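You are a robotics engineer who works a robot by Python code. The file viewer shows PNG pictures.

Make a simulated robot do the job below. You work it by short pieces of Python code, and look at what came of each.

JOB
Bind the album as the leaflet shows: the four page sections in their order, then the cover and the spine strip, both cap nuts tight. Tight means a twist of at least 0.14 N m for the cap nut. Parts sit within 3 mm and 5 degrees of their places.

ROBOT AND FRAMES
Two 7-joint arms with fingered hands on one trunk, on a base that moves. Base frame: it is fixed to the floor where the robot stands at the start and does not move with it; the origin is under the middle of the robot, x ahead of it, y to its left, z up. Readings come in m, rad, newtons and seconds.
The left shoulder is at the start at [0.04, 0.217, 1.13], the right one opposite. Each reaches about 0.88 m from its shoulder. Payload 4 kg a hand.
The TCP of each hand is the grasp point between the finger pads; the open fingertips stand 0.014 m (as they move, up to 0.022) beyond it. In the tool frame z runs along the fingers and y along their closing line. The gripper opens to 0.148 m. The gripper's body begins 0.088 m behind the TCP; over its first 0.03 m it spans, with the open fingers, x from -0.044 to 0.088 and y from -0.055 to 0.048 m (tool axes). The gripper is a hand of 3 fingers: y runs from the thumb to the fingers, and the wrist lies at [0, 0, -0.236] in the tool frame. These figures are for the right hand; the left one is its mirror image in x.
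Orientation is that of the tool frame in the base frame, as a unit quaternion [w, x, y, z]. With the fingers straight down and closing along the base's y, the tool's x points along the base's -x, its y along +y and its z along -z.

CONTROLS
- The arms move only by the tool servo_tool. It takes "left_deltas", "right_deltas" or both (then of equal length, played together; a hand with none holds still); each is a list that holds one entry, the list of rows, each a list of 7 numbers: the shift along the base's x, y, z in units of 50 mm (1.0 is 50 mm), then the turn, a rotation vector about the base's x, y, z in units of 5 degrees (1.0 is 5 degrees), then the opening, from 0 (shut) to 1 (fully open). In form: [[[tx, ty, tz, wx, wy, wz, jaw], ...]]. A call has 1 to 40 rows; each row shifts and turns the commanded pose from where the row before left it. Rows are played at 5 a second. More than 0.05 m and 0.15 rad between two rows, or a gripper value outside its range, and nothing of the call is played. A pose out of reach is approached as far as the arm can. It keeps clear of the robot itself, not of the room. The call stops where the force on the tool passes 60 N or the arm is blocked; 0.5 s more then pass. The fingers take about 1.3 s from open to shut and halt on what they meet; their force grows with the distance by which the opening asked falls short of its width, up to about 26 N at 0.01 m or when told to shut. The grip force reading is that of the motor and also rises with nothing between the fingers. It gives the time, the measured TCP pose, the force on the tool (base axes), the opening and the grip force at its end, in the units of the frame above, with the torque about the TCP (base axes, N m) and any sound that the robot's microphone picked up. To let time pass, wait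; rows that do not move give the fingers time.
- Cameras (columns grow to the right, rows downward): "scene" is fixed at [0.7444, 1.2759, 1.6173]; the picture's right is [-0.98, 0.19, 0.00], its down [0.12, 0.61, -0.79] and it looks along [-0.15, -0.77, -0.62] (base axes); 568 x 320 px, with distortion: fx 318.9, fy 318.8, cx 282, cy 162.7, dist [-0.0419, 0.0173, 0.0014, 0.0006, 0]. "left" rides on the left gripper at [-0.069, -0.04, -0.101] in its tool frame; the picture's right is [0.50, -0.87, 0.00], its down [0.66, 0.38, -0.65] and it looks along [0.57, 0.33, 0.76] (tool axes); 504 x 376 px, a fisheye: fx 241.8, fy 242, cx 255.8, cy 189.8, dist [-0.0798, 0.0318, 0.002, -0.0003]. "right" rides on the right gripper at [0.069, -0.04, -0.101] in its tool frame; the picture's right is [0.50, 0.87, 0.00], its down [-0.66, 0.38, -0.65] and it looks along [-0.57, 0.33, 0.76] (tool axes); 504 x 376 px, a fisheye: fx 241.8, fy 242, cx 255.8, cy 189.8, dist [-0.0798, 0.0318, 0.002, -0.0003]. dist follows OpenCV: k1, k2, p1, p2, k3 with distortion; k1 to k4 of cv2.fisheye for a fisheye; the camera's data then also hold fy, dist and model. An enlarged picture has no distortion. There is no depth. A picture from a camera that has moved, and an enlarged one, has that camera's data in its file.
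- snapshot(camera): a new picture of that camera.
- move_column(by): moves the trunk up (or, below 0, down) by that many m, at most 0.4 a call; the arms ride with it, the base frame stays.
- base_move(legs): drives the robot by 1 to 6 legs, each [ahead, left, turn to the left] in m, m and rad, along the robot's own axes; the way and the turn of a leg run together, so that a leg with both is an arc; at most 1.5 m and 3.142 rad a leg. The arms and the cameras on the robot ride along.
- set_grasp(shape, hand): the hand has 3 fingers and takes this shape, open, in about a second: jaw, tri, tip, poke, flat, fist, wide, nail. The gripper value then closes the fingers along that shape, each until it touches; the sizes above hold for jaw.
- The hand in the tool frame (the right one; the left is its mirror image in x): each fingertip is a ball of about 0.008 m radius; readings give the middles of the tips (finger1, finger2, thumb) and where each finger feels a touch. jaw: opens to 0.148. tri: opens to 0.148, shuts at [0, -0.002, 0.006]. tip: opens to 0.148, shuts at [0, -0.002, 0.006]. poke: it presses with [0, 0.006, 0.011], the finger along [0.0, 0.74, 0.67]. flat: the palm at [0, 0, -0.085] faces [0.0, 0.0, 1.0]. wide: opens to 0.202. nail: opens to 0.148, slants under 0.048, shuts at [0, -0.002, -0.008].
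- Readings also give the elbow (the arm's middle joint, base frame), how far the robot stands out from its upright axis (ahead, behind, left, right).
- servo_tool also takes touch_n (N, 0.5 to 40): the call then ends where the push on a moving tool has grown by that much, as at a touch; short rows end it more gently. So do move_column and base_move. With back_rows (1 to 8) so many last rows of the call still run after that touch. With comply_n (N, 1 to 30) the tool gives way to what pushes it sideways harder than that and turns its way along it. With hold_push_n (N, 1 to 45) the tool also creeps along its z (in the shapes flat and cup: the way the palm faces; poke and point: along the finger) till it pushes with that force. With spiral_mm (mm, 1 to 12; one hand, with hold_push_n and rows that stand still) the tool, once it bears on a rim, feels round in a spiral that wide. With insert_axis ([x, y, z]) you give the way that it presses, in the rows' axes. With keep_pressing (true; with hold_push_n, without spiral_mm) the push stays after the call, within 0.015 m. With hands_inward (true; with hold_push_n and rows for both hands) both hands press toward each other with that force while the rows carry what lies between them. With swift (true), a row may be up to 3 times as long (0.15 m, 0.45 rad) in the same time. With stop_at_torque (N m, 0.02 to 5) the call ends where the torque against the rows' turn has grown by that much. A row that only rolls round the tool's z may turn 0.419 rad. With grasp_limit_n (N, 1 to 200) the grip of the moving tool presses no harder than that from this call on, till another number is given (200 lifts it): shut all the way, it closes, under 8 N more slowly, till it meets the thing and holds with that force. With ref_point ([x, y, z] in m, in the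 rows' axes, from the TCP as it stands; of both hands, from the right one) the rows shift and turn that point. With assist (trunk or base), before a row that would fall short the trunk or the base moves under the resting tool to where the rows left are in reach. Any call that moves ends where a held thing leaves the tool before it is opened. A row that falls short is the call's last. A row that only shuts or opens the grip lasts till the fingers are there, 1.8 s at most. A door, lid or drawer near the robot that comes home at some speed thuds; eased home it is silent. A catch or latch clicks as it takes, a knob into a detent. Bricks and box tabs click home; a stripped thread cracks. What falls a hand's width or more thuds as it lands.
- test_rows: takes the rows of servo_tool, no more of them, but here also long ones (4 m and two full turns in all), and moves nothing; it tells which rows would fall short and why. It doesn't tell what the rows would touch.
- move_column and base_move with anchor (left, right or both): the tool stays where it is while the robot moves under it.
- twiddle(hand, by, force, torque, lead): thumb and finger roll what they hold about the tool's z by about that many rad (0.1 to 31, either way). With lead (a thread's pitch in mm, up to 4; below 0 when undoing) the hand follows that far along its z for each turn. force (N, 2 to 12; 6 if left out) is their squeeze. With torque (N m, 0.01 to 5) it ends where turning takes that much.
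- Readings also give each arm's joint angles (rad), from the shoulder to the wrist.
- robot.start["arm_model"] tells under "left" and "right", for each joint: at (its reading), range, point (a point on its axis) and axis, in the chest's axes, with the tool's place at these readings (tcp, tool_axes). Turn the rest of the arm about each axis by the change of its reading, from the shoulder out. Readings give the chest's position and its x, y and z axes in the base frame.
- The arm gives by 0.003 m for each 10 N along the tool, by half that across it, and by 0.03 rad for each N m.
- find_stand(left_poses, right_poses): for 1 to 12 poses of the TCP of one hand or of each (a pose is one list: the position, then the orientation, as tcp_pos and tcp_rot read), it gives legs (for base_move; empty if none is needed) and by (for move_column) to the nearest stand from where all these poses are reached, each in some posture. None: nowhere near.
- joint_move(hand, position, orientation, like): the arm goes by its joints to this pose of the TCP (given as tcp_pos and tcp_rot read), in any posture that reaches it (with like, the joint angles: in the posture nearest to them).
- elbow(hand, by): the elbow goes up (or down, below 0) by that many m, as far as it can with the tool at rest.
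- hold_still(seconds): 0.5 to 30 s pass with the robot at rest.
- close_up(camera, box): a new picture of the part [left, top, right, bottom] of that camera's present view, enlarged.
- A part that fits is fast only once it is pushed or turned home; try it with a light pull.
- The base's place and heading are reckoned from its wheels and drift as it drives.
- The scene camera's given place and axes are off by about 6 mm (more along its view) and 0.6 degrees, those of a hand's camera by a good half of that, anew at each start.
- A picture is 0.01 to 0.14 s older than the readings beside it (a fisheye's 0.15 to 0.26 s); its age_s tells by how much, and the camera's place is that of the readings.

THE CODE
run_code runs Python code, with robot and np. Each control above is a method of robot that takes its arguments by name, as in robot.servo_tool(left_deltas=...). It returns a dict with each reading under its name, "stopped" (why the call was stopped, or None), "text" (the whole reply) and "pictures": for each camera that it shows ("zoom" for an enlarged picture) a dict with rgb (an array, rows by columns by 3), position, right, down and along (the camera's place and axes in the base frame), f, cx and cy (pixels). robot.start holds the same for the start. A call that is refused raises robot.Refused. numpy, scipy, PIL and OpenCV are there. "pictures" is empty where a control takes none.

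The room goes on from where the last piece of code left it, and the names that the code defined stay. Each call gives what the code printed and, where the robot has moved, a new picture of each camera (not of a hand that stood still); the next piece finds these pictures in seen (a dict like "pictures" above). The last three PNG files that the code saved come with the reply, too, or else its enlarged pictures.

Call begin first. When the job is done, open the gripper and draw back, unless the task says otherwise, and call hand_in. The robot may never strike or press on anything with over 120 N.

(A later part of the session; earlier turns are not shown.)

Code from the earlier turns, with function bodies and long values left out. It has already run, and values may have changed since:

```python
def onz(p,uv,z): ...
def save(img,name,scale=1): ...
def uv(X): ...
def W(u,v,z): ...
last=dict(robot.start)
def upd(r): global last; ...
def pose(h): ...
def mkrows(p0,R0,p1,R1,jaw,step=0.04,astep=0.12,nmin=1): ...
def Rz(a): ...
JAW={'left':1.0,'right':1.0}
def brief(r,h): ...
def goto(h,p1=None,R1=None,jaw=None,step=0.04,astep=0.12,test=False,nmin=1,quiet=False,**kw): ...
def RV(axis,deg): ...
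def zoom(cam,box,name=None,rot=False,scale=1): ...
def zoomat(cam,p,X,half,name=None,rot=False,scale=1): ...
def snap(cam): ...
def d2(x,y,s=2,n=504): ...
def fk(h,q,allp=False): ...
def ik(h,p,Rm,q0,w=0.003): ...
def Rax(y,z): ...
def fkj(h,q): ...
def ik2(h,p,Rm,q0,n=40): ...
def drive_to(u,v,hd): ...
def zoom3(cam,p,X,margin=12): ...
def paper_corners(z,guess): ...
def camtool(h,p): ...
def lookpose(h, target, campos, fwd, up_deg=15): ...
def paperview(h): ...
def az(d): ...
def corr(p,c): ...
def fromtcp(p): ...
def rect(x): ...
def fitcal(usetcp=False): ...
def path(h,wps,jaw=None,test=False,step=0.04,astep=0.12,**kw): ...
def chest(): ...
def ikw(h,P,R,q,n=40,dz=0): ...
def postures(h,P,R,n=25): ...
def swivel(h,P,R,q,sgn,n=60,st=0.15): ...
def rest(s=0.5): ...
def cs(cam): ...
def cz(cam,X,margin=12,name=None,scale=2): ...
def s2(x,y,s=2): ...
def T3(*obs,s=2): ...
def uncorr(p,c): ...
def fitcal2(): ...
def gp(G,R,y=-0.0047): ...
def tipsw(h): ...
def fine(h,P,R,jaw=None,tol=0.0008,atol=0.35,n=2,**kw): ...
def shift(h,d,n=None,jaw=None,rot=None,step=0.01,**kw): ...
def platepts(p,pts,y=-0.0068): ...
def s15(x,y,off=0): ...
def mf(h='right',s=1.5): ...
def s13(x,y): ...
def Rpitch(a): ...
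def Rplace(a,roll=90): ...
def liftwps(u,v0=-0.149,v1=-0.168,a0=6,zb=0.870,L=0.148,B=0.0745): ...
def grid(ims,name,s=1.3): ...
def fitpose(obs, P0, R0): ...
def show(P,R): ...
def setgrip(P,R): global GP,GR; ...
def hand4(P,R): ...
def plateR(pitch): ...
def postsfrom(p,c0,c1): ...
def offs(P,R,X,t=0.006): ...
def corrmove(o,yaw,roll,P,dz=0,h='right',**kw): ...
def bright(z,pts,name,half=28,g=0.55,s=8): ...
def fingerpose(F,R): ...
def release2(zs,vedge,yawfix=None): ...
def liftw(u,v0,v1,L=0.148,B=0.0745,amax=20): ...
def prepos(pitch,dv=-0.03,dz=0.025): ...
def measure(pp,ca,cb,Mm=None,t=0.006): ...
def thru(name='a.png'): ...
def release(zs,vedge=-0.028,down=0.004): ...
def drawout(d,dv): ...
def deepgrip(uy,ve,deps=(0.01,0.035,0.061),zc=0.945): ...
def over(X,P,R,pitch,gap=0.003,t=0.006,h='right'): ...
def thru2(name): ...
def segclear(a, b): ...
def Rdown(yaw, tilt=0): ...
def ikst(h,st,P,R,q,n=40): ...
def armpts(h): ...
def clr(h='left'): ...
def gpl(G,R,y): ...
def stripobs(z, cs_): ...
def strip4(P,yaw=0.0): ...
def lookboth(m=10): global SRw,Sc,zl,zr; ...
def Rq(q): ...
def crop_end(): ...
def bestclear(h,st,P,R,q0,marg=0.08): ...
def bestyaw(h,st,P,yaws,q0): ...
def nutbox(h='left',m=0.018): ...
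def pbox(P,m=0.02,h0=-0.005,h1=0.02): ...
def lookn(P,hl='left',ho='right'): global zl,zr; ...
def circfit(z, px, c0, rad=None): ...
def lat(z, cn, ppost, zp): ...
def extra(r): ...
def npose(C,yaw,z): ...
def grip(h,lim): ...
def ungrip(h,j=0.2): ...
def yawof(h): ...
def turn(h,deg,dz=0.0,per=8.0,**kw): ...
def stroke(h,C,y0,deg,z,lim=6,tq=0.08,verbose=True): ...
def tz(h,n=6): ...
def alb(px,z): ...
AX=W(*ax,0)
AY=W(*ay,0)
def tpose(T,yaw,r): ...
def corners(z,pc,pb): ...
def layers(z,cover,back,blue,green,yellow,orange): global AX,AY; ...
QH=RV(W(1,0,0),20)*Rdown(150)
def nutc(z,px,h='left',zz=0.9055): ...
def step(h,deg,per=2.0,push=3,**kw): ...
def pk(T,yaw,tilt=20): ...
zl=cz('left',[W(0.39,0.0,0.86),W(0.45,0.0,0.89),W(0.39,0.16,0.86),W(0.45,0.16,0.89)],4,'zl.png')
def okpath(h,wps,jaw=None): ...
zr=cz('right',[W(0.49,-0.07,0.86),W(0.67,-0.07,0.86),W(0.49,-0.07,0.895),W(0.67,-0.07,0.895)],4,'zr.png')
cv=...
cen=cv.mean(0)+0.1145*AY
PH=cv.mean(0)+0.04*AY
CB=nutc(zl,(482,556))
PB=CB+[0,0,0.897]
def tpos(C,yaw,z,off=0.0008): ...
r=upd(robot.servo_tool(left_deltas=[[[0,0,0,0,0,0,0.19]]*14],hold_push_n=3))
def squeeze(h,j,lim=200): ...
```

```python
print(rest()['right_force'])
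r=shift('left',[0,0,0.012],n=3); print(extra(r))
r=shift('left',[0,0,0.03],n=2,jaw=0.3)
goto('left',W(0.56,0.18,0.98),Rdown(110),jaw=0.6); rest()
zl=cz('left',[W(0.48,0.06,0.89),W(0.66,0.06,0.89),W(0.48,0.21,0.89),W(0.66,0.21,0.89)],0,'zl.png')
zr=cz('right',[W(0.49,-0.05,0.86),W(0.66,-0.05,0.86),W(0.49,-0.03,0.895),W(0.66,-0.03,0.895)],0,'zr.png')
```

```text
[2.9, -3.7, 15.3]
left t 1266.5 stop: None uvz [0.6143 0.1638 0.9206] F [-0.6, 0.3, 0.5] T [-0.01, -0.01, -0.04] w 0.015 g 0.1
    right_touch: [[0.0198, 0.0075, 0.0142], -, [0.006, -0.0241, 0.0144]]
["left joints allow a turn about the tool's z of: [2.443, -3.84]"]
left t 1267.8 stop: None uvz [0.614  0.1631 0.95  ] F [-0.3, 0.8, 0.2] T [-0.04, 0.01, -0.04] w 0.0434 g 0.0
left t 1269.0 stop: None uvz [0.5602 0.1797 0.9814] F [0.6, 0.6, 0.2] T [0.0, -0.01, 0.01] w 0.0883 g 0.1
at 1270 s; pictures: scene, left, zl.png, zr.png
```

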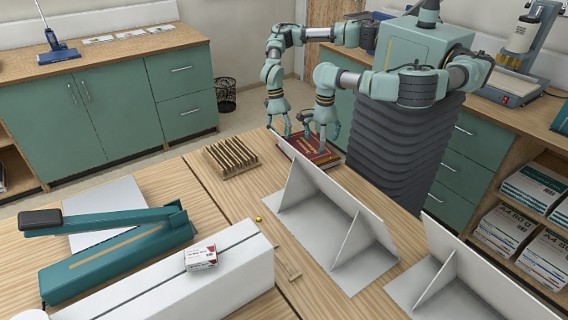

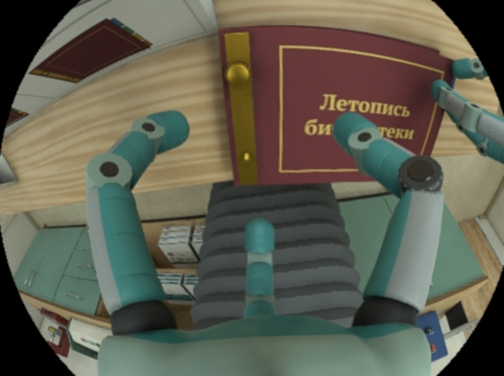

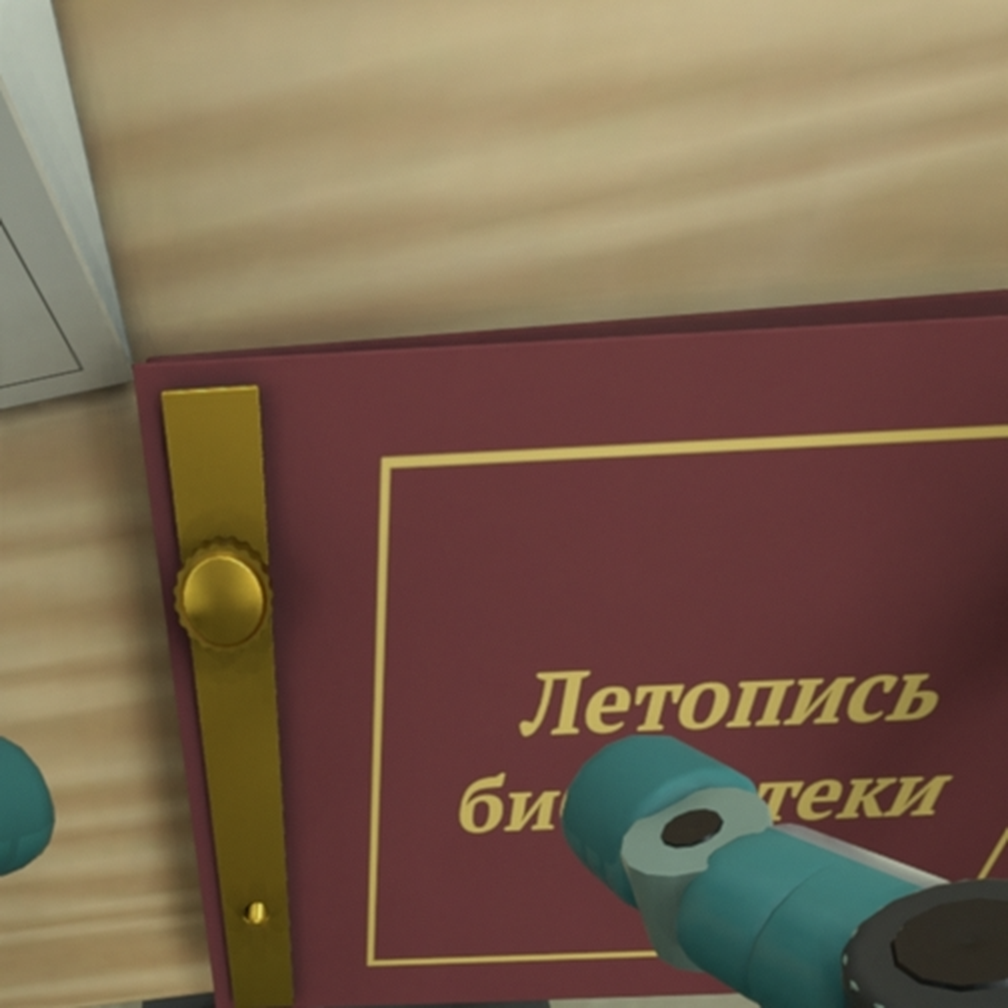

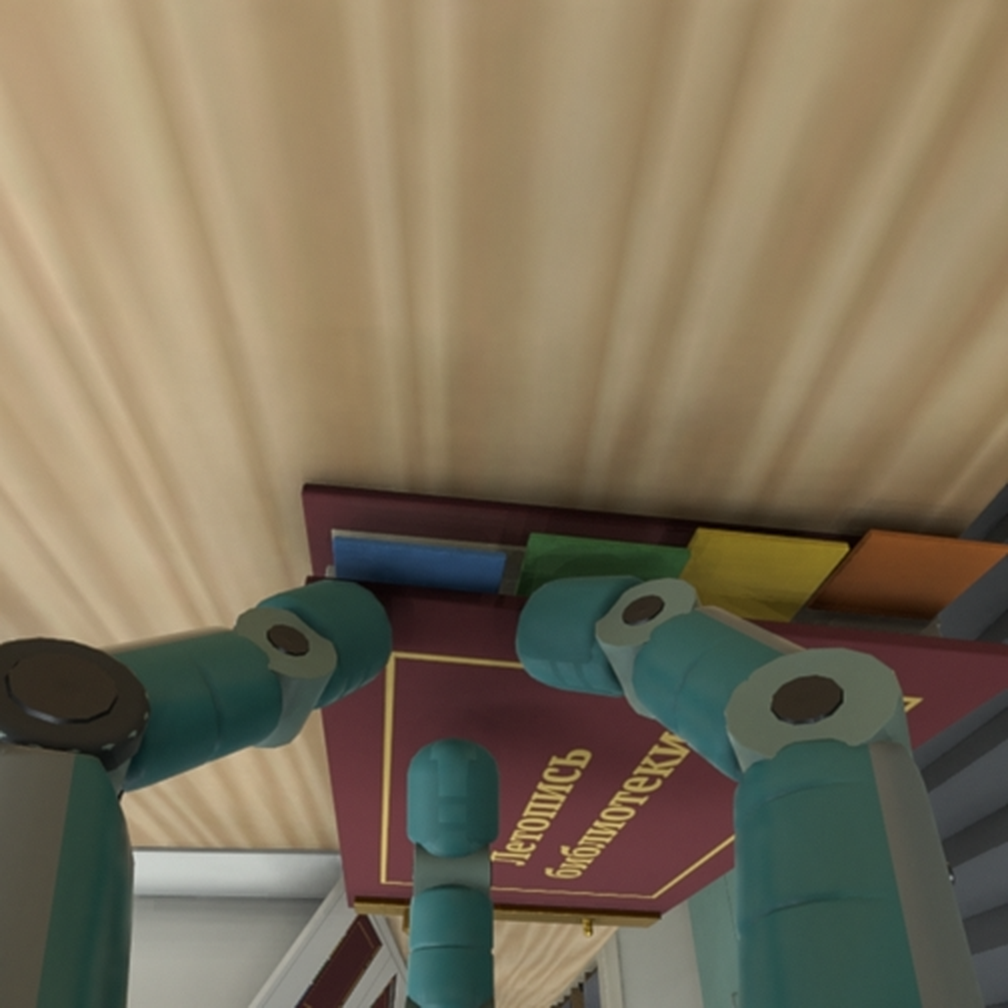

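```python
cc=onz(zl,[s2(133,367)],0.892); nb=onz(zl,[s2(222,600)],0.9055)[0]; pa=onz(zl,[s2(256,917)],0.9037)[0]; print('corner',uv(cc),'nut',uv(nb),'postA',uv(pa),'yaw',np.degrees(np.arctan2(*(uv(nb-pa)[[1,0]]))))
print('leaflet corner',uv(onz(zl,[s2(131,381)],0.8614)[0]))
r=shift('right',[0,0,0.05],n=5); print(extra(r))
goto('left',W(0.46,0.27,1.02),Rdown(100))
goto('right',W(0.54,-0.075,0.98),Rdown(150),jaw=0.95); rest()
zr=cz('right',[W(0.45,-0.02,0.86),W(0.63,-0.04,0.86),W(0.45,-0.02,0.895),W(0.63,-0.04,0.895)],4,'zr.png')
```

```text
corner [[0.6355 0.1996 0.892 ]] nut [0.5975 0.1904 0.9055] postA [0.521  0.1984 0.9037] yaw -5.966904850695278
leaflet corner [0.6333 0.2054 0.8614]
right t 1271.4 stop: None uvz [ 0.578  -0.0163  0.9564] F [0.1, -0.2, -0.8] T [-0.01, -0.04, 0.02] w 0.0294 g 0.0
["right joints allow a turn about the tool's z of: [2.094, -4.014]"]
left t 1273.2 stop: None uvz [0.4592 0.2684 1.0208] F [-0.1, -0.7, 0.6] T [-0.02, -0.03, 0.04] w 0.0881 g 0.0
right t 1274.4 stop: None uvz [ 0.5433 -0.075   0.982 ] F [-0.7, 0.1, 0.7] T [0.0, 0.0, 0.01] w 0.1354 g 0.1
   off by [ 0.0033 -0.      0.002 ] 0.3 deg
at 1275 s; pictures: scene, right, left, zr.png
```

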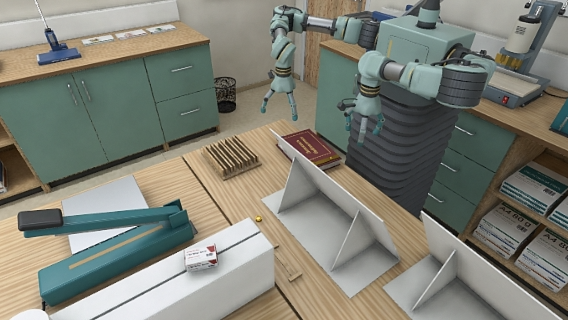

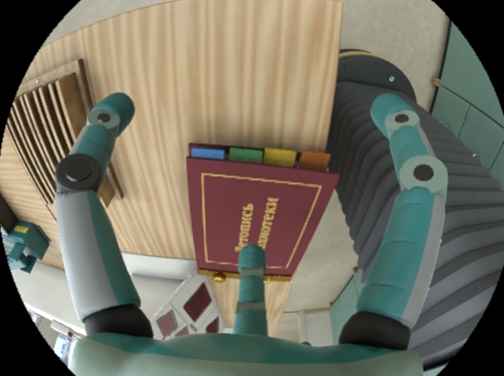

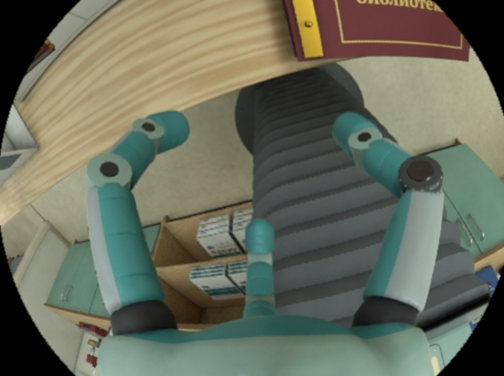

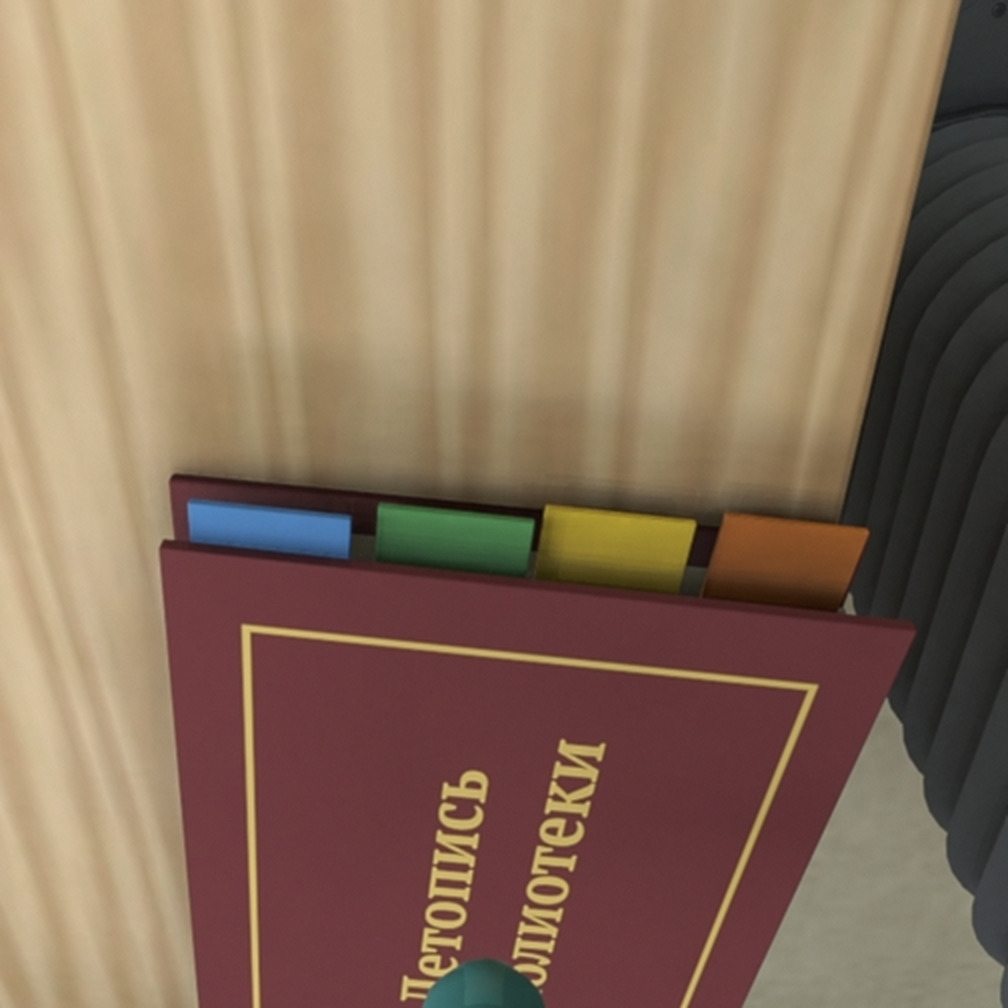

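```python
cv,bk=layers(zr,[(161,549),(915,631)],[(170,482),(858,556)],[(188,505),(351,520)],[(377,507),(534,522)],[(544,508),(697,522)],[(723,515),(869,530)])
cen=cv.mean(0)+0.1145*AY; print('centre',uv(cen))
sp=cv.mean(0)+0.229*AY; print('spine mid',uv(sp)); ya=float(np.degrees(np.arctan2(*uv(AX)[[1,0]])))
goto('right',W(0.58,-0.15,1.0),Rdown(150))
r=upd(robot.set_grasp(shape='poke',hand='left')); JAW['left']=1.0
S0=sp+0.025*AY
wp=[(W(0.48,0.27,1.0),Rdown(40)),pk(W(0.5,0.26,0.97),-15),pk(np.r_[S0[:2],0.94],-55),pk(np.r_[S0[:2],0.8895],-55)]
E=pk(np.r_[(S0-0.055*AY)[:2],0.8895],-55)
assert okpath('left',wp+[E])
path('left',wp,step=0.025); clr('left'); fine('left',*wp[-1]); print([uv(t).round(4) for t in tipsw('left')])
r=shift('left',-0.05*AY,n=25); print(r.get('left_touch'),[uv(t).round(4) for t in tipsw('left')])
shift('left',W(0,0.01,0),n=2); shift('left',[0,0,0.06],n=3); rest()
zr=cz('right',[W(0.44,-0.07,0.86),W(0.63,-0.07,0.86),W(0.44,-0.07,0.895),W(0.63,-0.07,0.895)],4,'zr.png')
```

```text
cover [[0.6095, -0.0285, 0.892], [0.4569, -0.0095, 0.892]] len 0.1538 yaw -7.07 back len 0.1529 yaw -6.66
cover off -4.9 -1.2
blue off -4.0 -9.5 w 31.7
green off -3.4 -10.1 w 31.8
yellow off -0.6 -10.7 w 32.2
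orange off -2.6 -10.2 w 32.2
centre [0.5473 0.0946 0.892 ]
spine mid [0.5614 0.2083 0.892 ]
right t 1276.1 stop: None uvz [ 0.579  -0.1509  0.9987] F [0.0, -0.8, 0.3] T [-0.01, -0.01, 0.0] w 0.1393 g 0.1
left t 1283.6 stop: None uvz [0.5624 0.2373 0.8967] F [0.3, -0.4, -1.1] T [0.0, 0.01, 0.01] w 0.0002 g 0.1
   q [1.812, 0.356, -2.279, 2.026, -2.175, 0.77, -2.456] elbow [0.4902 0.5246 1.288 ]
elbow [0.492 0.522 1.291] wrist [0.516 0.302 1.119] clear fore 0.236 hand 0.087 upper 0.341
left at [0.5626 0.2351 0.896 ] err mm [-0.2 -0.4  0.1] deg [-0.14 -0.1  -0.17] F [0.4, 0.3, -0.1]
[array([0.5488, 0.2279, 0.929 ]), array([0.5747, 0.2471, 0.9302]), array([0.5631, 0.2342, 0.8901])]
left t 1291.5 stop: None uvz [0.5574 0.1872 0.895 ] F [-2.1, 4.0, 0.5] T [0.01, 0.03, 0.01] w 0.0002 g 0.1
    left_touch: [-, -, [-0.0042, 0.0043, 0.0076]]
[None, None, [-0.0042, 0.0043, 0.0076]] [array([0.5436, 0.18  , 0.928 ]), array([0.5695, 0.1993, 0.9292]), array([0.559 , 0.1851, 0.8898])]
left t 1292.5 stop: None uvz [0.5578 0.1968 0.8965] F [-0.1, 0.7, 0.4] T [0.0, 0.0, 0.03] w 0.0002 g 0.0
left t 1293.7 stop: None uvz [0.5574 0.1946 0.9549] F [0.8, 0.0, -0.4] T [0.03, 0.0, 0.03] w 0.0002 g 0.0
at 1294 s; pictures: scene, right, left, zr.png
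```

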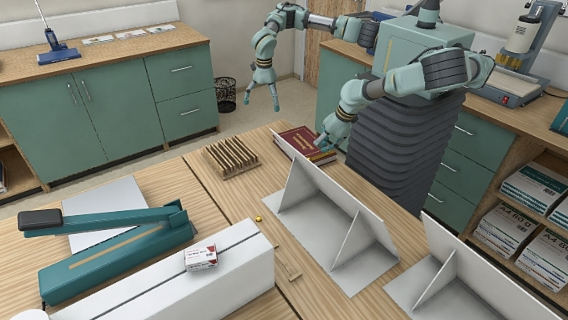

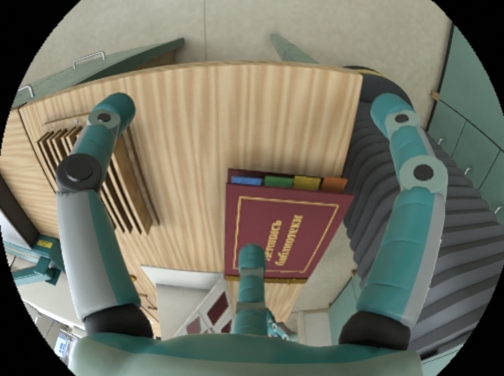

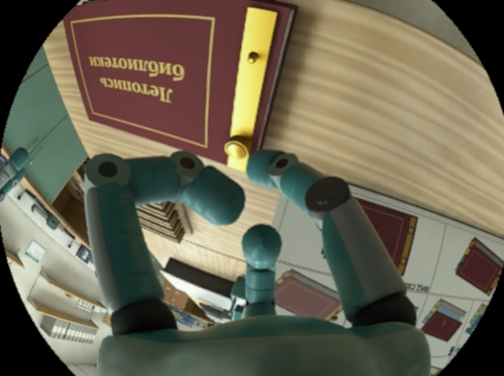

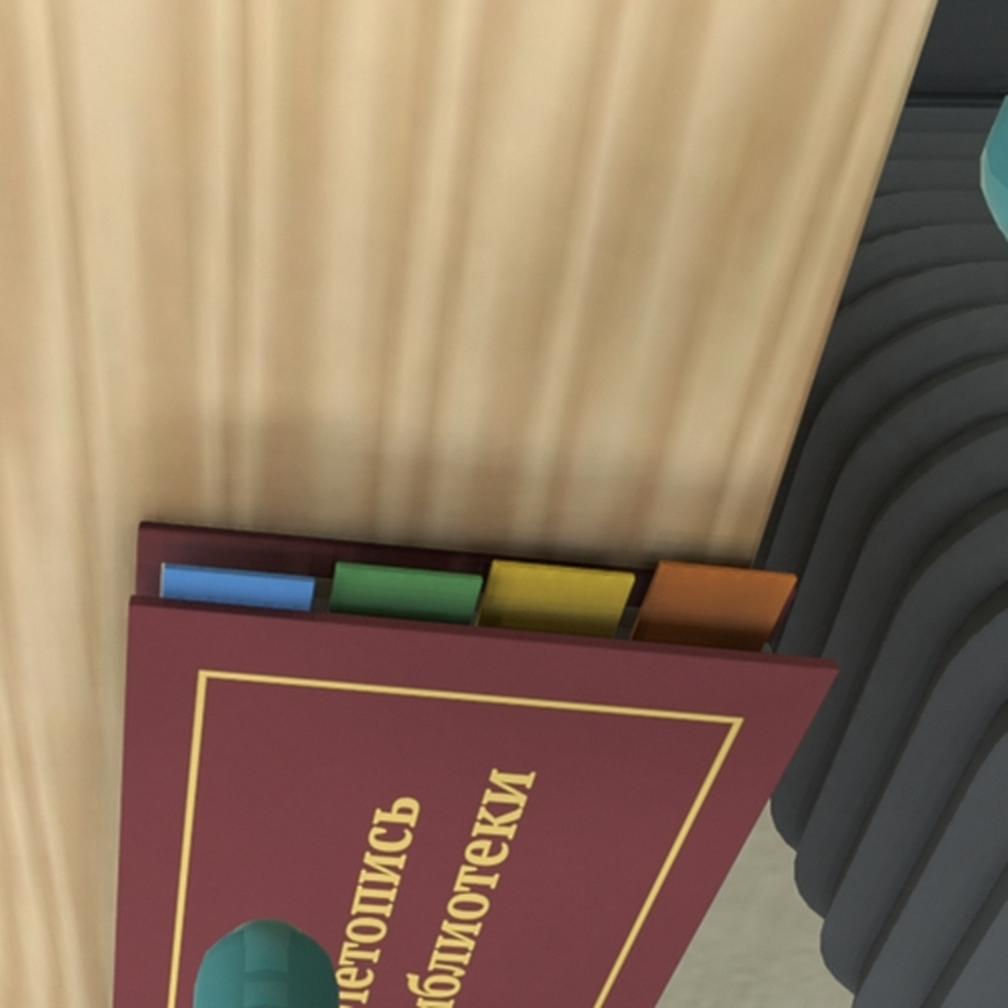

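```python
cv,bk=layers(zr,[(130,604),(838,668)],[(138,528),(788,598)],[(162,568),(315,580)],[(335,566),(482,577)],[(491,564),(635,575)],[(659,563),(797,576)])
cen=cv.mean(0)+0.1145*AY; print('centre',uv(cen))
ne=uv(bk[1]+(0.1145-0.017)*AY); print(ne); vv=ne[1]
wp=[pk(W(0.46,vv+0.04,0.96),-30),pk(W(ne[0]-0.03,vv,0.93),-5),pk(W(ne[0]-0.025,vv,0.872),-5)]
assert okpath('left',wp+[pk(W(0.51,vv,0.869),-5)])
path('left',wp,step=0.025); fine('left',*pk(W(ne[0]-0.02,vv,0.8692),-5)); print([uv(t).round(4) for t in tipsw('left')])
r=shift('left',W(0.054,0,0),n=27); print(r.get('left_touch'),[uv(t).round(4) for t in tipsw('left')])
shift('left',W(-0.015,0,0.002),n=2)
rest(); zr=cz('right',[W(0.48,-0.07,0.86),W(0.67,-0.07,0.86),W(0.48,-0.07,0.895),W(0.67,-0.07,0.895)],4,'zr.png')
```

```text
cover [[0.6104, -0.0551, 0.892], [0.4557, -0.0394, 0.892]] len 0.1555 yaw -5.79 back len 0.1545 yaw -6.71
cover off -1.3 -1.9
blue off -1.3 -9.1 w 32.4
green off -1.1 -9.3 w 32.2
yellow off 0.6 -9.2 w 32.6
orange off -2.0 -9.1 w 32.5
centre [0.5446 0.0667 0.892 ]
[0.4677 0.0606 0.8645]
left t 1297.3 stop: None uvz [0.4381 0.0617 0.878 ] F [0.4, 0.3, 0.8] T [-0.02, 0.0, 0.0] w 0.0002 g 0.0
   q [1.698, -0.351, -2.093, 1.925, -2.377, 1.447, -1.246] elbow [0.4796 0.2697 1.2528]
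left at [0.4443 0.0623 0.8743] err mm [-0.4  1.5 -1.3] deg [-0.01 -0.04 -0.04] F [-0.3, -0.1, 0.1]
[array([0.441 , 0.0472, 0.9073]), array([0.4429, 0.0794, 0.9085]), array([0.446 , 0.0626, 0.8688])]
left t 1306.0 stop: None uvz [0.4958 0.0625 0.8756] F [-3.3, -2.3, 0.6] T [-0.06, 0.04, 0.0] w 0.0002 g 0.0
    left_touch: [-, -, [0.0041, 0.0021, 0.0142]]
[None, None, [0.0041, 0.0021, 0.0142]] [array([0.4925, 0.0473, 0.9086]), array([0.4945, 0.0795, 0.9098]), array([0.4975, 0.0627, 0.8701])]
left t 1306.9 stop: None uvz [0.4824 0.0629 0.877 ] F [-0.6, 0.3, -0.4] T [-0.02, -0.04, 0.02] w 0.0002 g 0.2
at 1307 s; pictures: scene, left, zr.png
```

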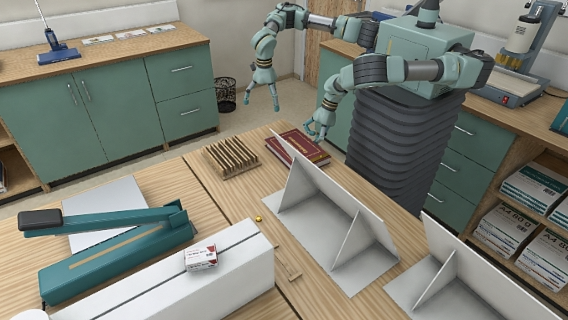

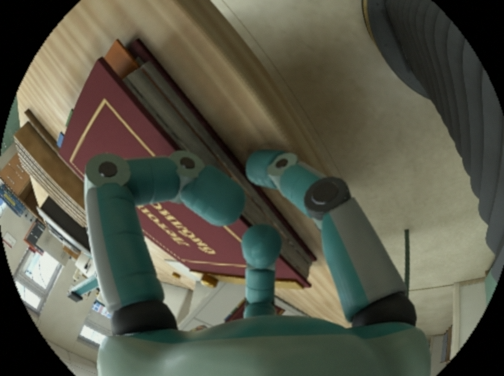

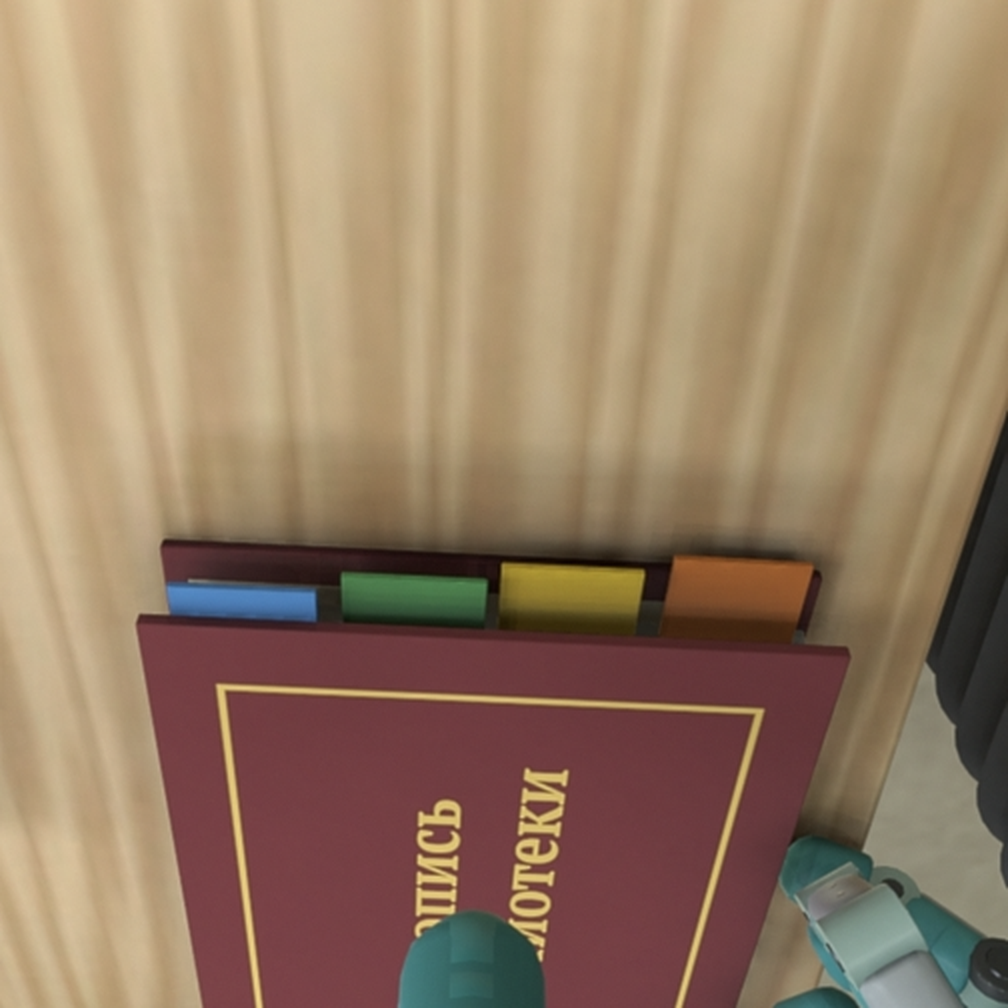

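```python
cv,bk=layers(zr,[(137,624),(850,656)],[(161,547),(822,578)],[(167,587),(317,593)],[(341,576),(487,582)],[(501,566),(645,572)],[(674,558),(814,565)])
cen=cv.mean(0)+0.1145*AY; print('centre',uv(cen)); YA=float(np.degrees(np.arctan2(*uv(AX)[[1,0]])))
CB=cen+0.0985*AY+0.04*AX; CB[2]=0; PB=CB+[0,0,0.897]; print(uv(CB),YA)
shift('left',W(-0.01,0.01,0.09),n=4)
goto('left',W(0.52,0.15,1.02),Rdown(0))
r=upd(robot.set_grasp(shape='tip',hand='left')); JAW['left']=1.0
MY=0.0092
def p2(C,yaw,zc,tilt=10):
    R=RV(az(yaw+90),tilt)*Rdown(yaw); return np.r_[C[:2],zc]-R.apply([0,MY,0.006]),R
P,R=p2(CB,YA,0.9028); print([uv(P+R.apply(t)).round(4) for t in ([0.016,0.0092,0.006],[-0.016,0.0092,0.006],[0,-0.0184,0.006],[0,0,-0.236])])
wp=[p2(CB,YA+15,0.95),p2(CB,YA+15,0.925)]
assert okpath('left',wp+[p2(CB,YA+15,0.9028),p2(CB,YA-25,0.9028)],0.24)
path('left',wp,jaw=0.24,step=0.025); rest(); clr('left')
zl=cz('left',pbox(PB,0.022,-0.002,0.028),4,'zl.png')
```

```text
cover [[0.6539, -0.0472, 0.892], [0.4987, -0.0406, 0.892]] len 0.1553 yaw -2.44 back len 0.155 yaw -2.43
cover off -0.6 -0.5
blue off -0.8 -7.6 w 32.1
green off -0.4 -7.9 w 32.0
yellow off 1.3 -8.0 w 32.3
orange off -1.2 -7.7 w 32.3
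centre [0.5811 0.0705 0.892 ]
[0.6253 0.1673 0.    ] -2.435824359808135
left t 1308.8 stop: None uvz [0.4731 0.0734 0.9677] F [-0.1, 0.6, 0.4] T [-0.02, -0.01, -0.01] w 0.0002 g 0.0
left t 1310.2 stop: None uvz [0.5181 0.1493 1.0202] F [0.5, 0.6, -0.2] T [0.0, 0.02, 0.02] w 0.0002 g 0.0
[array([0.626 , 0.1832, 0.9028]), array([0.6246, 0.1513, 0.9028]), array([0.5981, 0.1684, 0.9076]), array([0.6582, 0.1659, 1.1427])]
left t 1313.0 stop: None uvz [0.6216 0.1669 0.9334] F [0.1, -0.4, 0.5] T [-0.02, 0.02, 0.02] w 0.0451 g 5.0
   q [1.66, 0.026, -1.963, 1.194, -1.613, 1.541, -2.318] elbow [0.513  0.4014 1.2486]
   off by [0.0042 0.0014 0.0009] 0.3 deg
elbow [0.515 0.398 1.249] wrist [0.661 0.174 1.166] clear fore 0.137 hand 0.068 upper 0.3
at 1314 s; pictures: scene, left, zl.png
```

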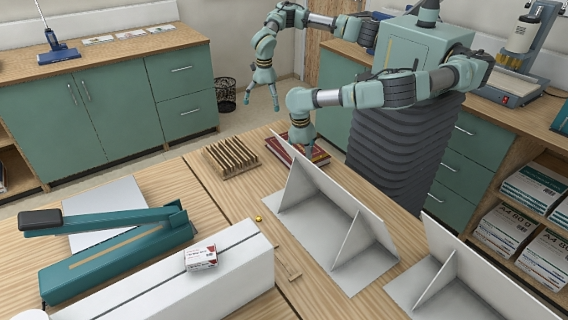

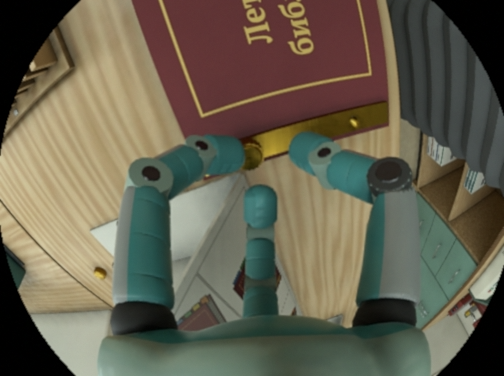

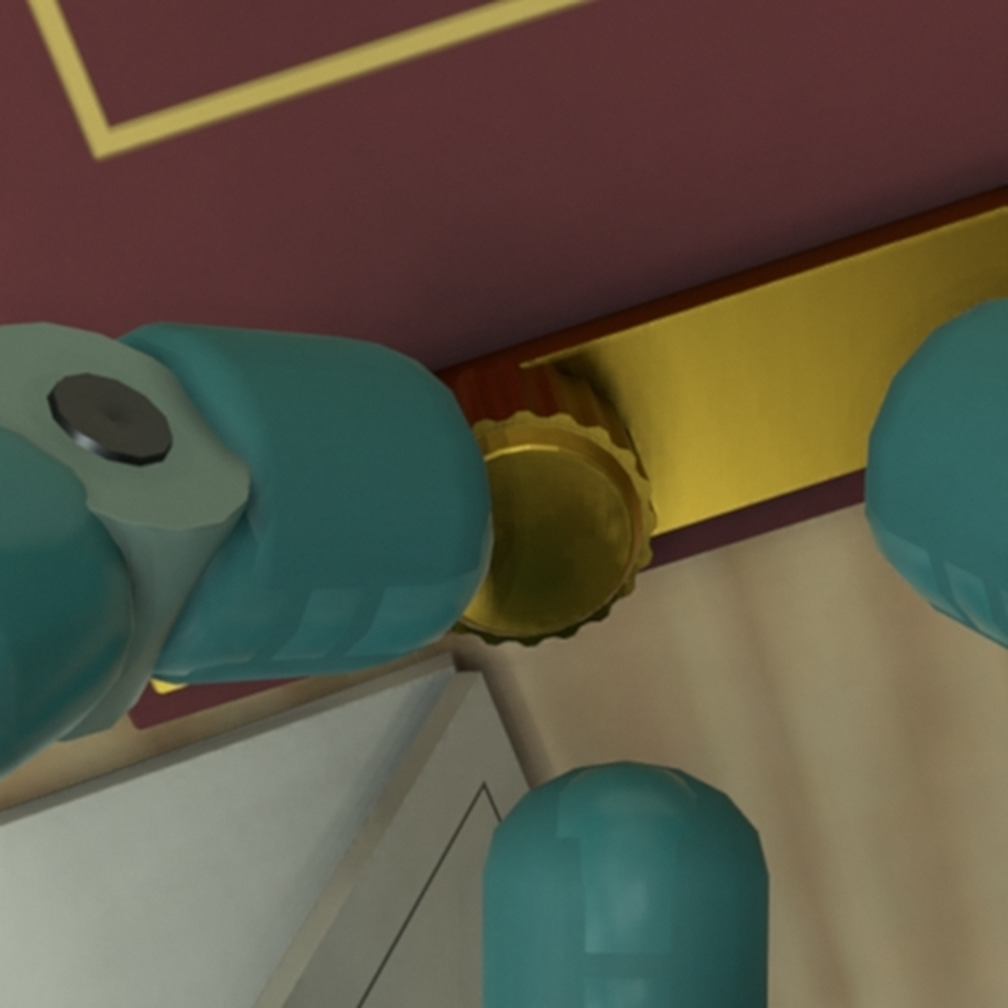

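```python
CB=nutc(zl,(529,542)); PB=CB+[0,0,0.897]
goto('left',*p2(CB,YA+15,0.912),step=0.008); fine('left',*p2(CB,YA+15,0.9075),n=1); fine('left',*p2(CB,YA+15,0.9035))
r=rest(1.0); print([uv(t).round(4) for t in tipsw('left')],r['left_mean force'],'left_touch' in r['text'])
zl=cz('left',pbox(PB,0.022,-0.002,0.028),4,'z0.png')
squeeze('left',0.165)
zl=cz('left',pbox(PB,0.022,-0.002,0.028),4,'zl.png')
```

```text
nut centre [0.6249 0.1693 0.    ]
left t 1314.6 stop: None uvz [0.615  0.167  0.9189] F [-0.2, -0.2, -0.6] T [0.02, 0.02, 0.0] w 0.0354 g 0.0
left at [0.6172 0.1673 0.916 ] err mm [ 0.1 -0.3  1. ] deg [ 0.09 -0.03  0.18] F [-0.4, 0.8, 0.8]
left at [0.6177 0.1684 0.912 ] err mm [0.6 0.8 1. ] deg [ 0.13  0.04 -0.34] F [-1.4, -0.1, 0.0]
[array([0.6341, 0.1492, 0.9032]), array([0.6256, 0.1924, 0.9033]), array([0.592 , 0.1626, 0.9112])] [-0.03, -0.05, 0.07] False
J 0.165 w 0.025 g 0.1 z 0.912 F [ 0.1 -0.2 -0. ] Tz 0.01 
   tips [[-0.019, 0.0104, 0.0054], [0.0174, 0.0104, 0.0064], [-0.0008, -0.0204, 0.0054]] 
   touch None
at 1322 s; pictures: scene, left, z0.png, zl.png
```

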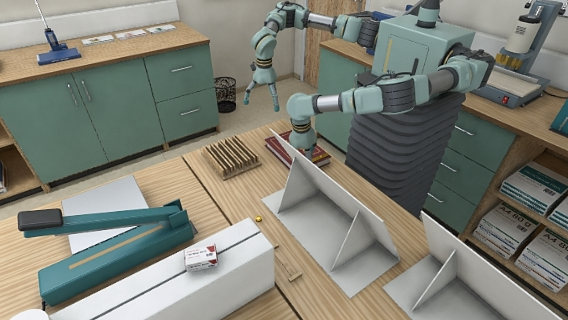

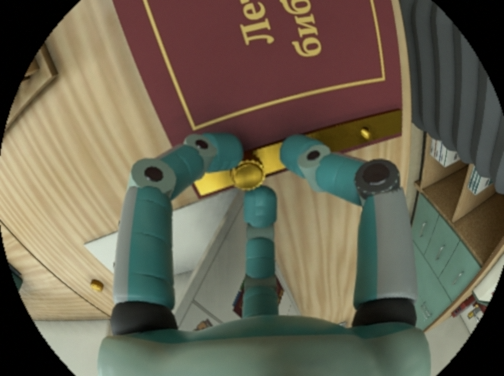

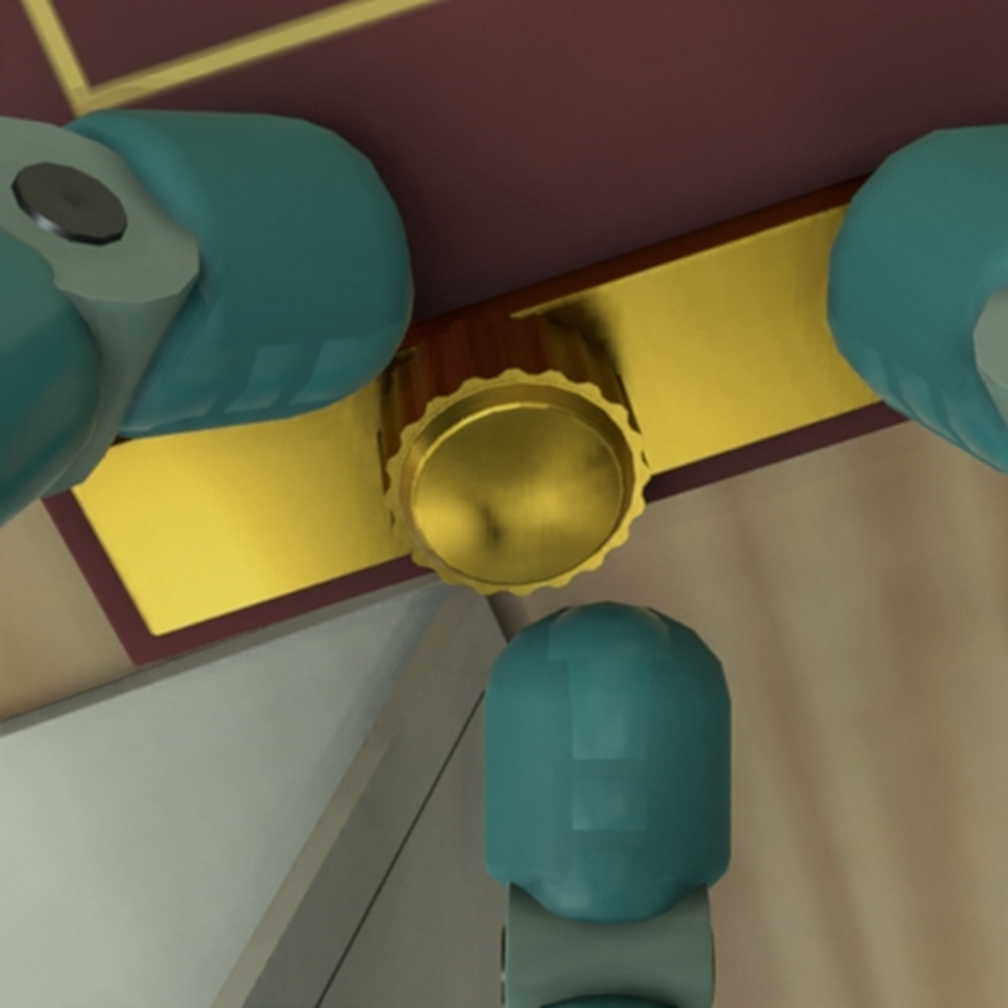

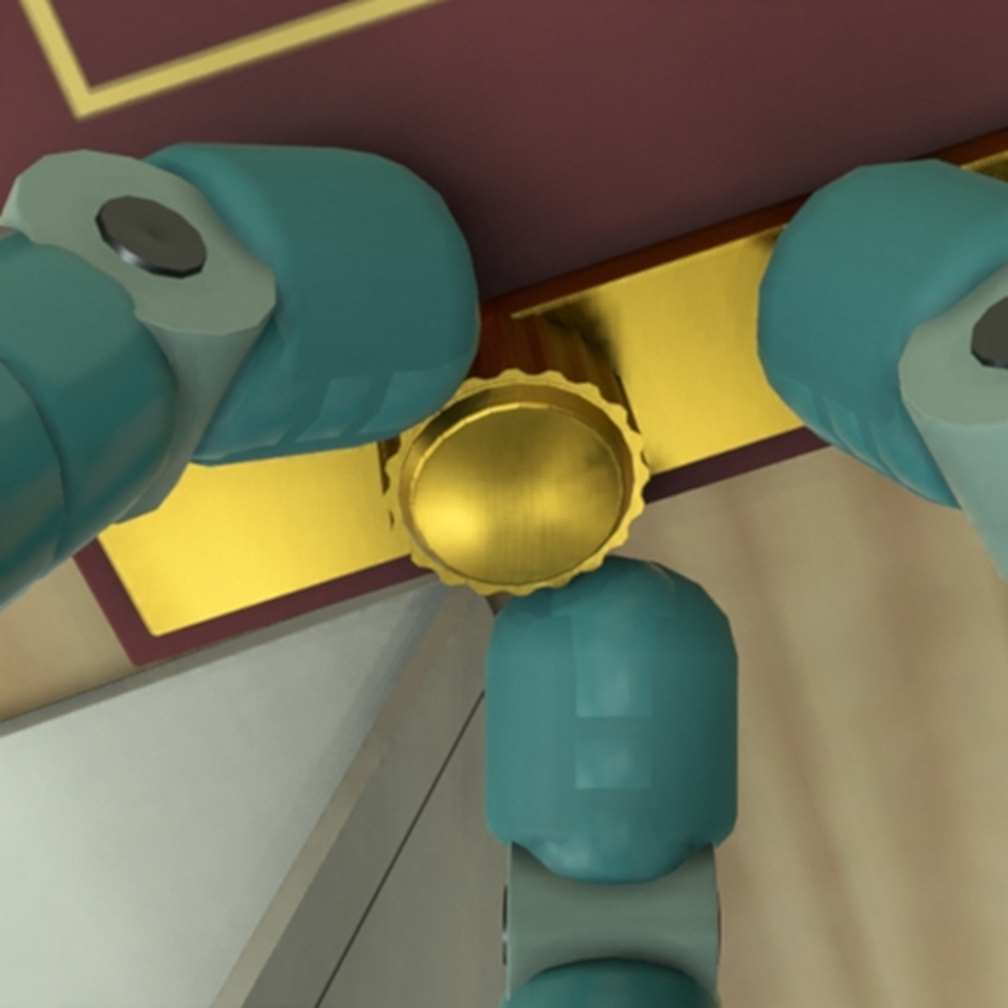

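```python
c=nutc(zl,(517,493)); pl,Rl=pose('left'); print('nut in tool',Rl.inv().apply(c+[0,0,0.9035]-pl))
squeeze('left',0.14); z1=cz('left',pbox(PB,0.022,-0.002,0.028),4,'z0.png')
squeeze('left',0.115)
zl=cz('left',pbox(PB,0.022,-0.002,0.028),4,'zl.png')
```

```text
nut centre [0.6251 0.1677 0.    ]
nut in tool [-0.0023  0.0085  0.0071]
J 0.14 w 0.0204 g 0.0 z 0.9117 F [0.6 0.  0.4] Tz -0.01 
   tips [[-0.0169, 0.0105, 0.0068], [0.017, 0.0103, 0.0074], [0.0003, -0.0175, 0.0063]] 
   touch [[-0.0102, 0.0104, 0.0073], None, None]
J 0.115 w 0.0158 g 0.0 z 0.9123 F [0.5 0.3 0.1] Tz -0.02 
   tips [[-0.0156, 0.0091, 0.0064], [0.0159, 0.0095, 0.0066], [-0.0002, -0.0171, 0.0057]] 
   touch [[-0.0091, 0.0088, 0.0068], [0.0108, 0.0092, 0.0078], None]
at 1325 s; pictures: scene, left, z0.png, zl.png
```

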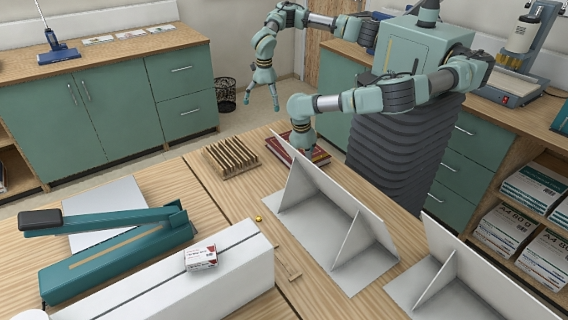

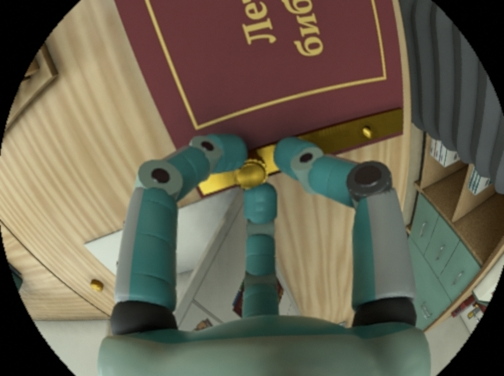

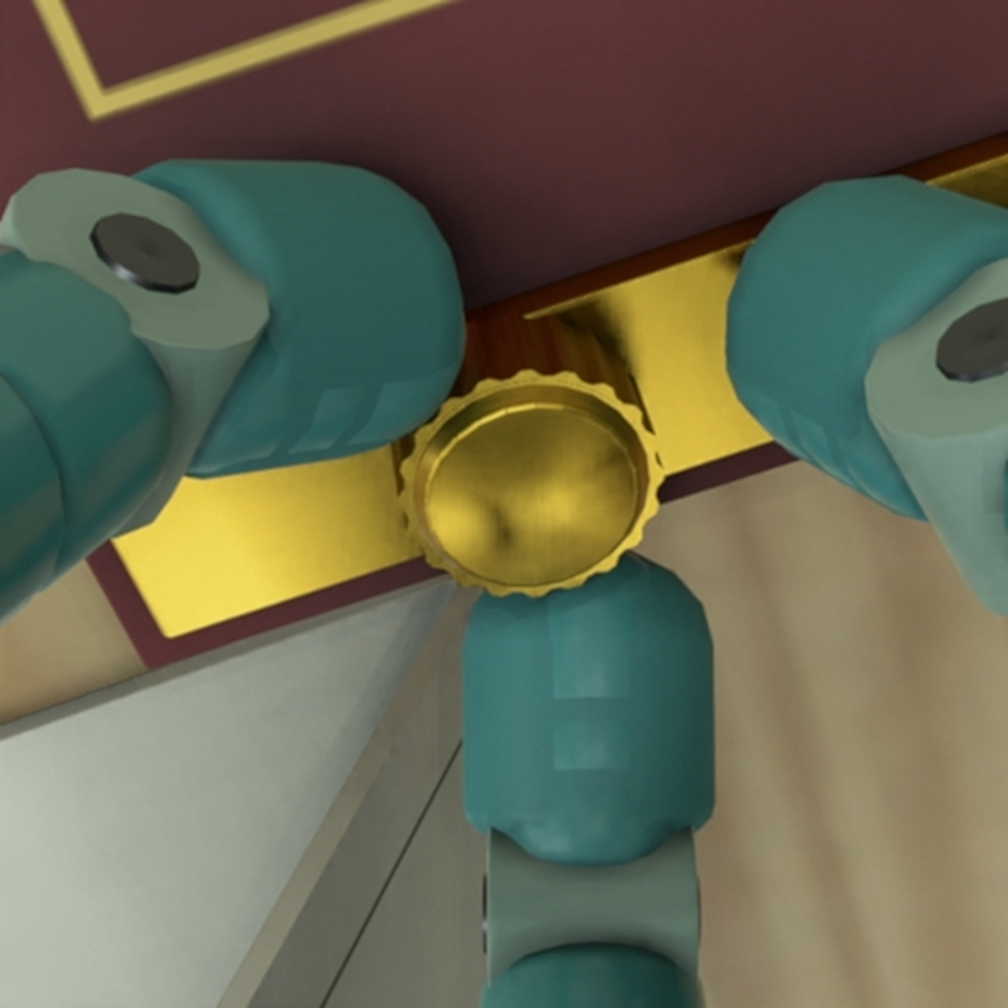

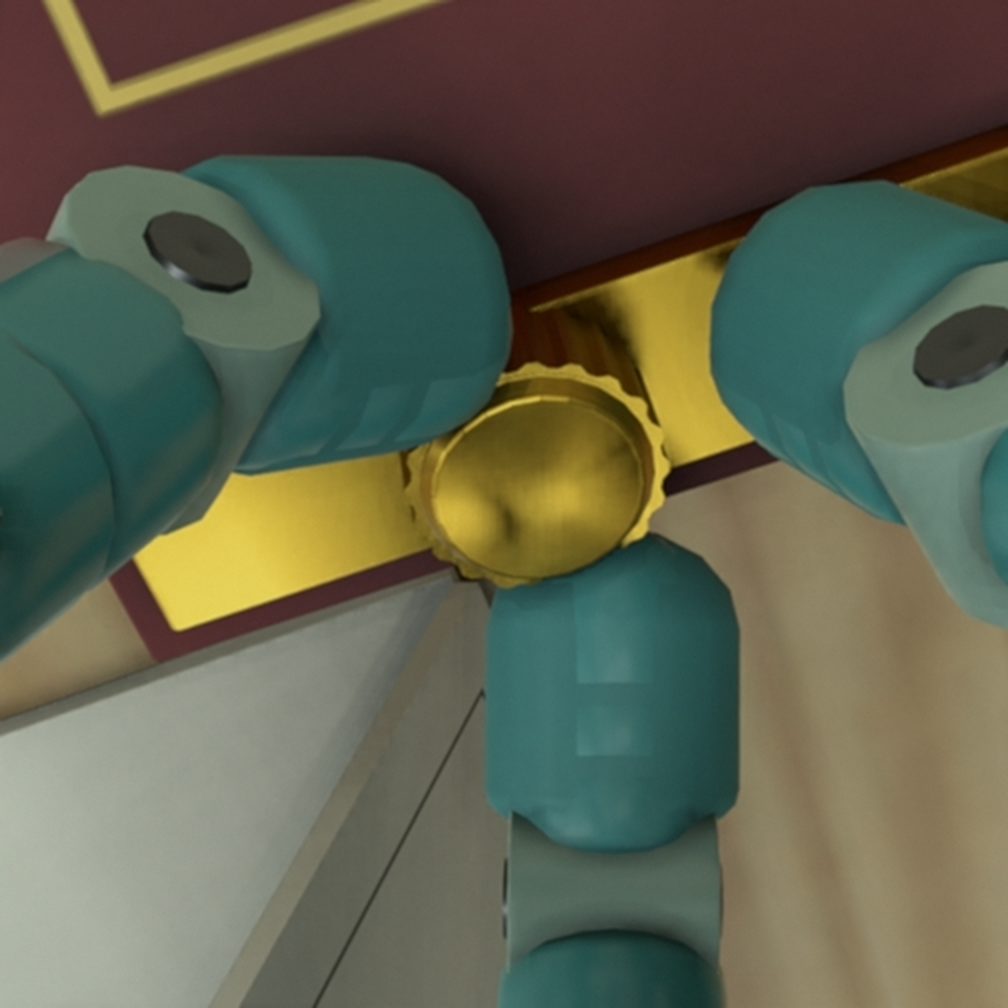

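```python
def tzn(h,n=4):
    v=[]
    for i in range(n):
        r=upd(robot.hold_still(seconds=0.5)); v.append(r[h+'_wrist_torque'][2])
    return float(np.mean(v))
def step2(h,deg,per=2.5,ref=(0,MY,0.006),n_t=2,**kw):
    n=int(np.ceil(abs(deg)/per)); R=pose(h)[1]; rf=R.apply(ref)
    rows=[[0,0,0,0,0,deg/n/5,float(JAW[h])]]*n
    r=upd(robot.servo_tool(**{h+'_deltas':[rows]},ref_point=list(map(float,rf)),**kw))
    t1=r[h+'_wrist_torque'][2]; st=r['stopped']; ex=[l for l in extra(r) if 'allow' not in l]
    t2=tzn(h,n_t); r2=last; F=np.array(r2[h+'_mean force']); tn=t2-np.cross(pose(h)[1].apply(ref),F)[2]
    tp=np.array(r2[h+'_fingertips'])
    print('yaw',round(yawof(h),1),'z',round(float(pose(h)[0][2]),4),'F',uv(F).round(1),'Tz',t1,round(t2,3),'nut',round(tn,3),'tips',(tp[:2]*1000).round(1).tolist(),'touch',[np.round(np.array(t)*1000,1).tolist() if t else None for t in r[h+'_touch']] if h+'_touch' in r['text'] else None,st,ex)
    return r,t1,tn
def knurl(name,h='left'):
    z=cz(h,pbox(PB,0.014,0.002,0.012),2,None); return z['rgb']
ims=[knurl('a')]
for i in range(4):
    r,t1,tn=step2('left',-5,stop_at_torque=0.25); ims.append(knurl('a'))
    if r['stopped'] or tn>0.2: break
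save(np.hstack(ims),'k.png',1)
```

```text
yaw 7.3 z 0.9123 F [ 0.5 -0.3 -0.1] Tz 0.01 -0.01 nut -0.007 tips [[-14.9, 9.0, 6.1], [14.7, 8.3, 5.8]] touch [[-10.6, 8.5, 5.8], [8.6, 8.0, 5.9], None] None []
yaw 2.5 z 0.9129 F [ 2.1 -0.4 -0.2] Tz 0.02 0.03 nut 0.034 tips [[-15.2, 8.3, 6.4], [14.4, 9.0, 6.4]] touch [[-10.2, 7.5, 7.1], [8.5, 6.4, 6.2], None] None []
yaw -2.9 z 0.9118 F [ 1.7 -0.4 -1. ] Tz 0.03 -0.005 nut -0.002 tips [[-13.6, 7.3, 5.6], [14.1, 7.6, 5.9]] touch [[-9.0, 6.8, 6.2], [9.6, 7.2, 6.3], None] None []
yaw -7.5 z 0.9116 F [ 2.  -0.8 -1.2] Tz 0.0 0.005 nut 0.01 tips [[-15.3, 9.1, 5.9], [14.3, 8.0, 6.4]] touch [[-9.3, 6.9, 6.4], [9.2, 6.7, 6.4], None] None []
at 1333 s; pictures: scene, left
```

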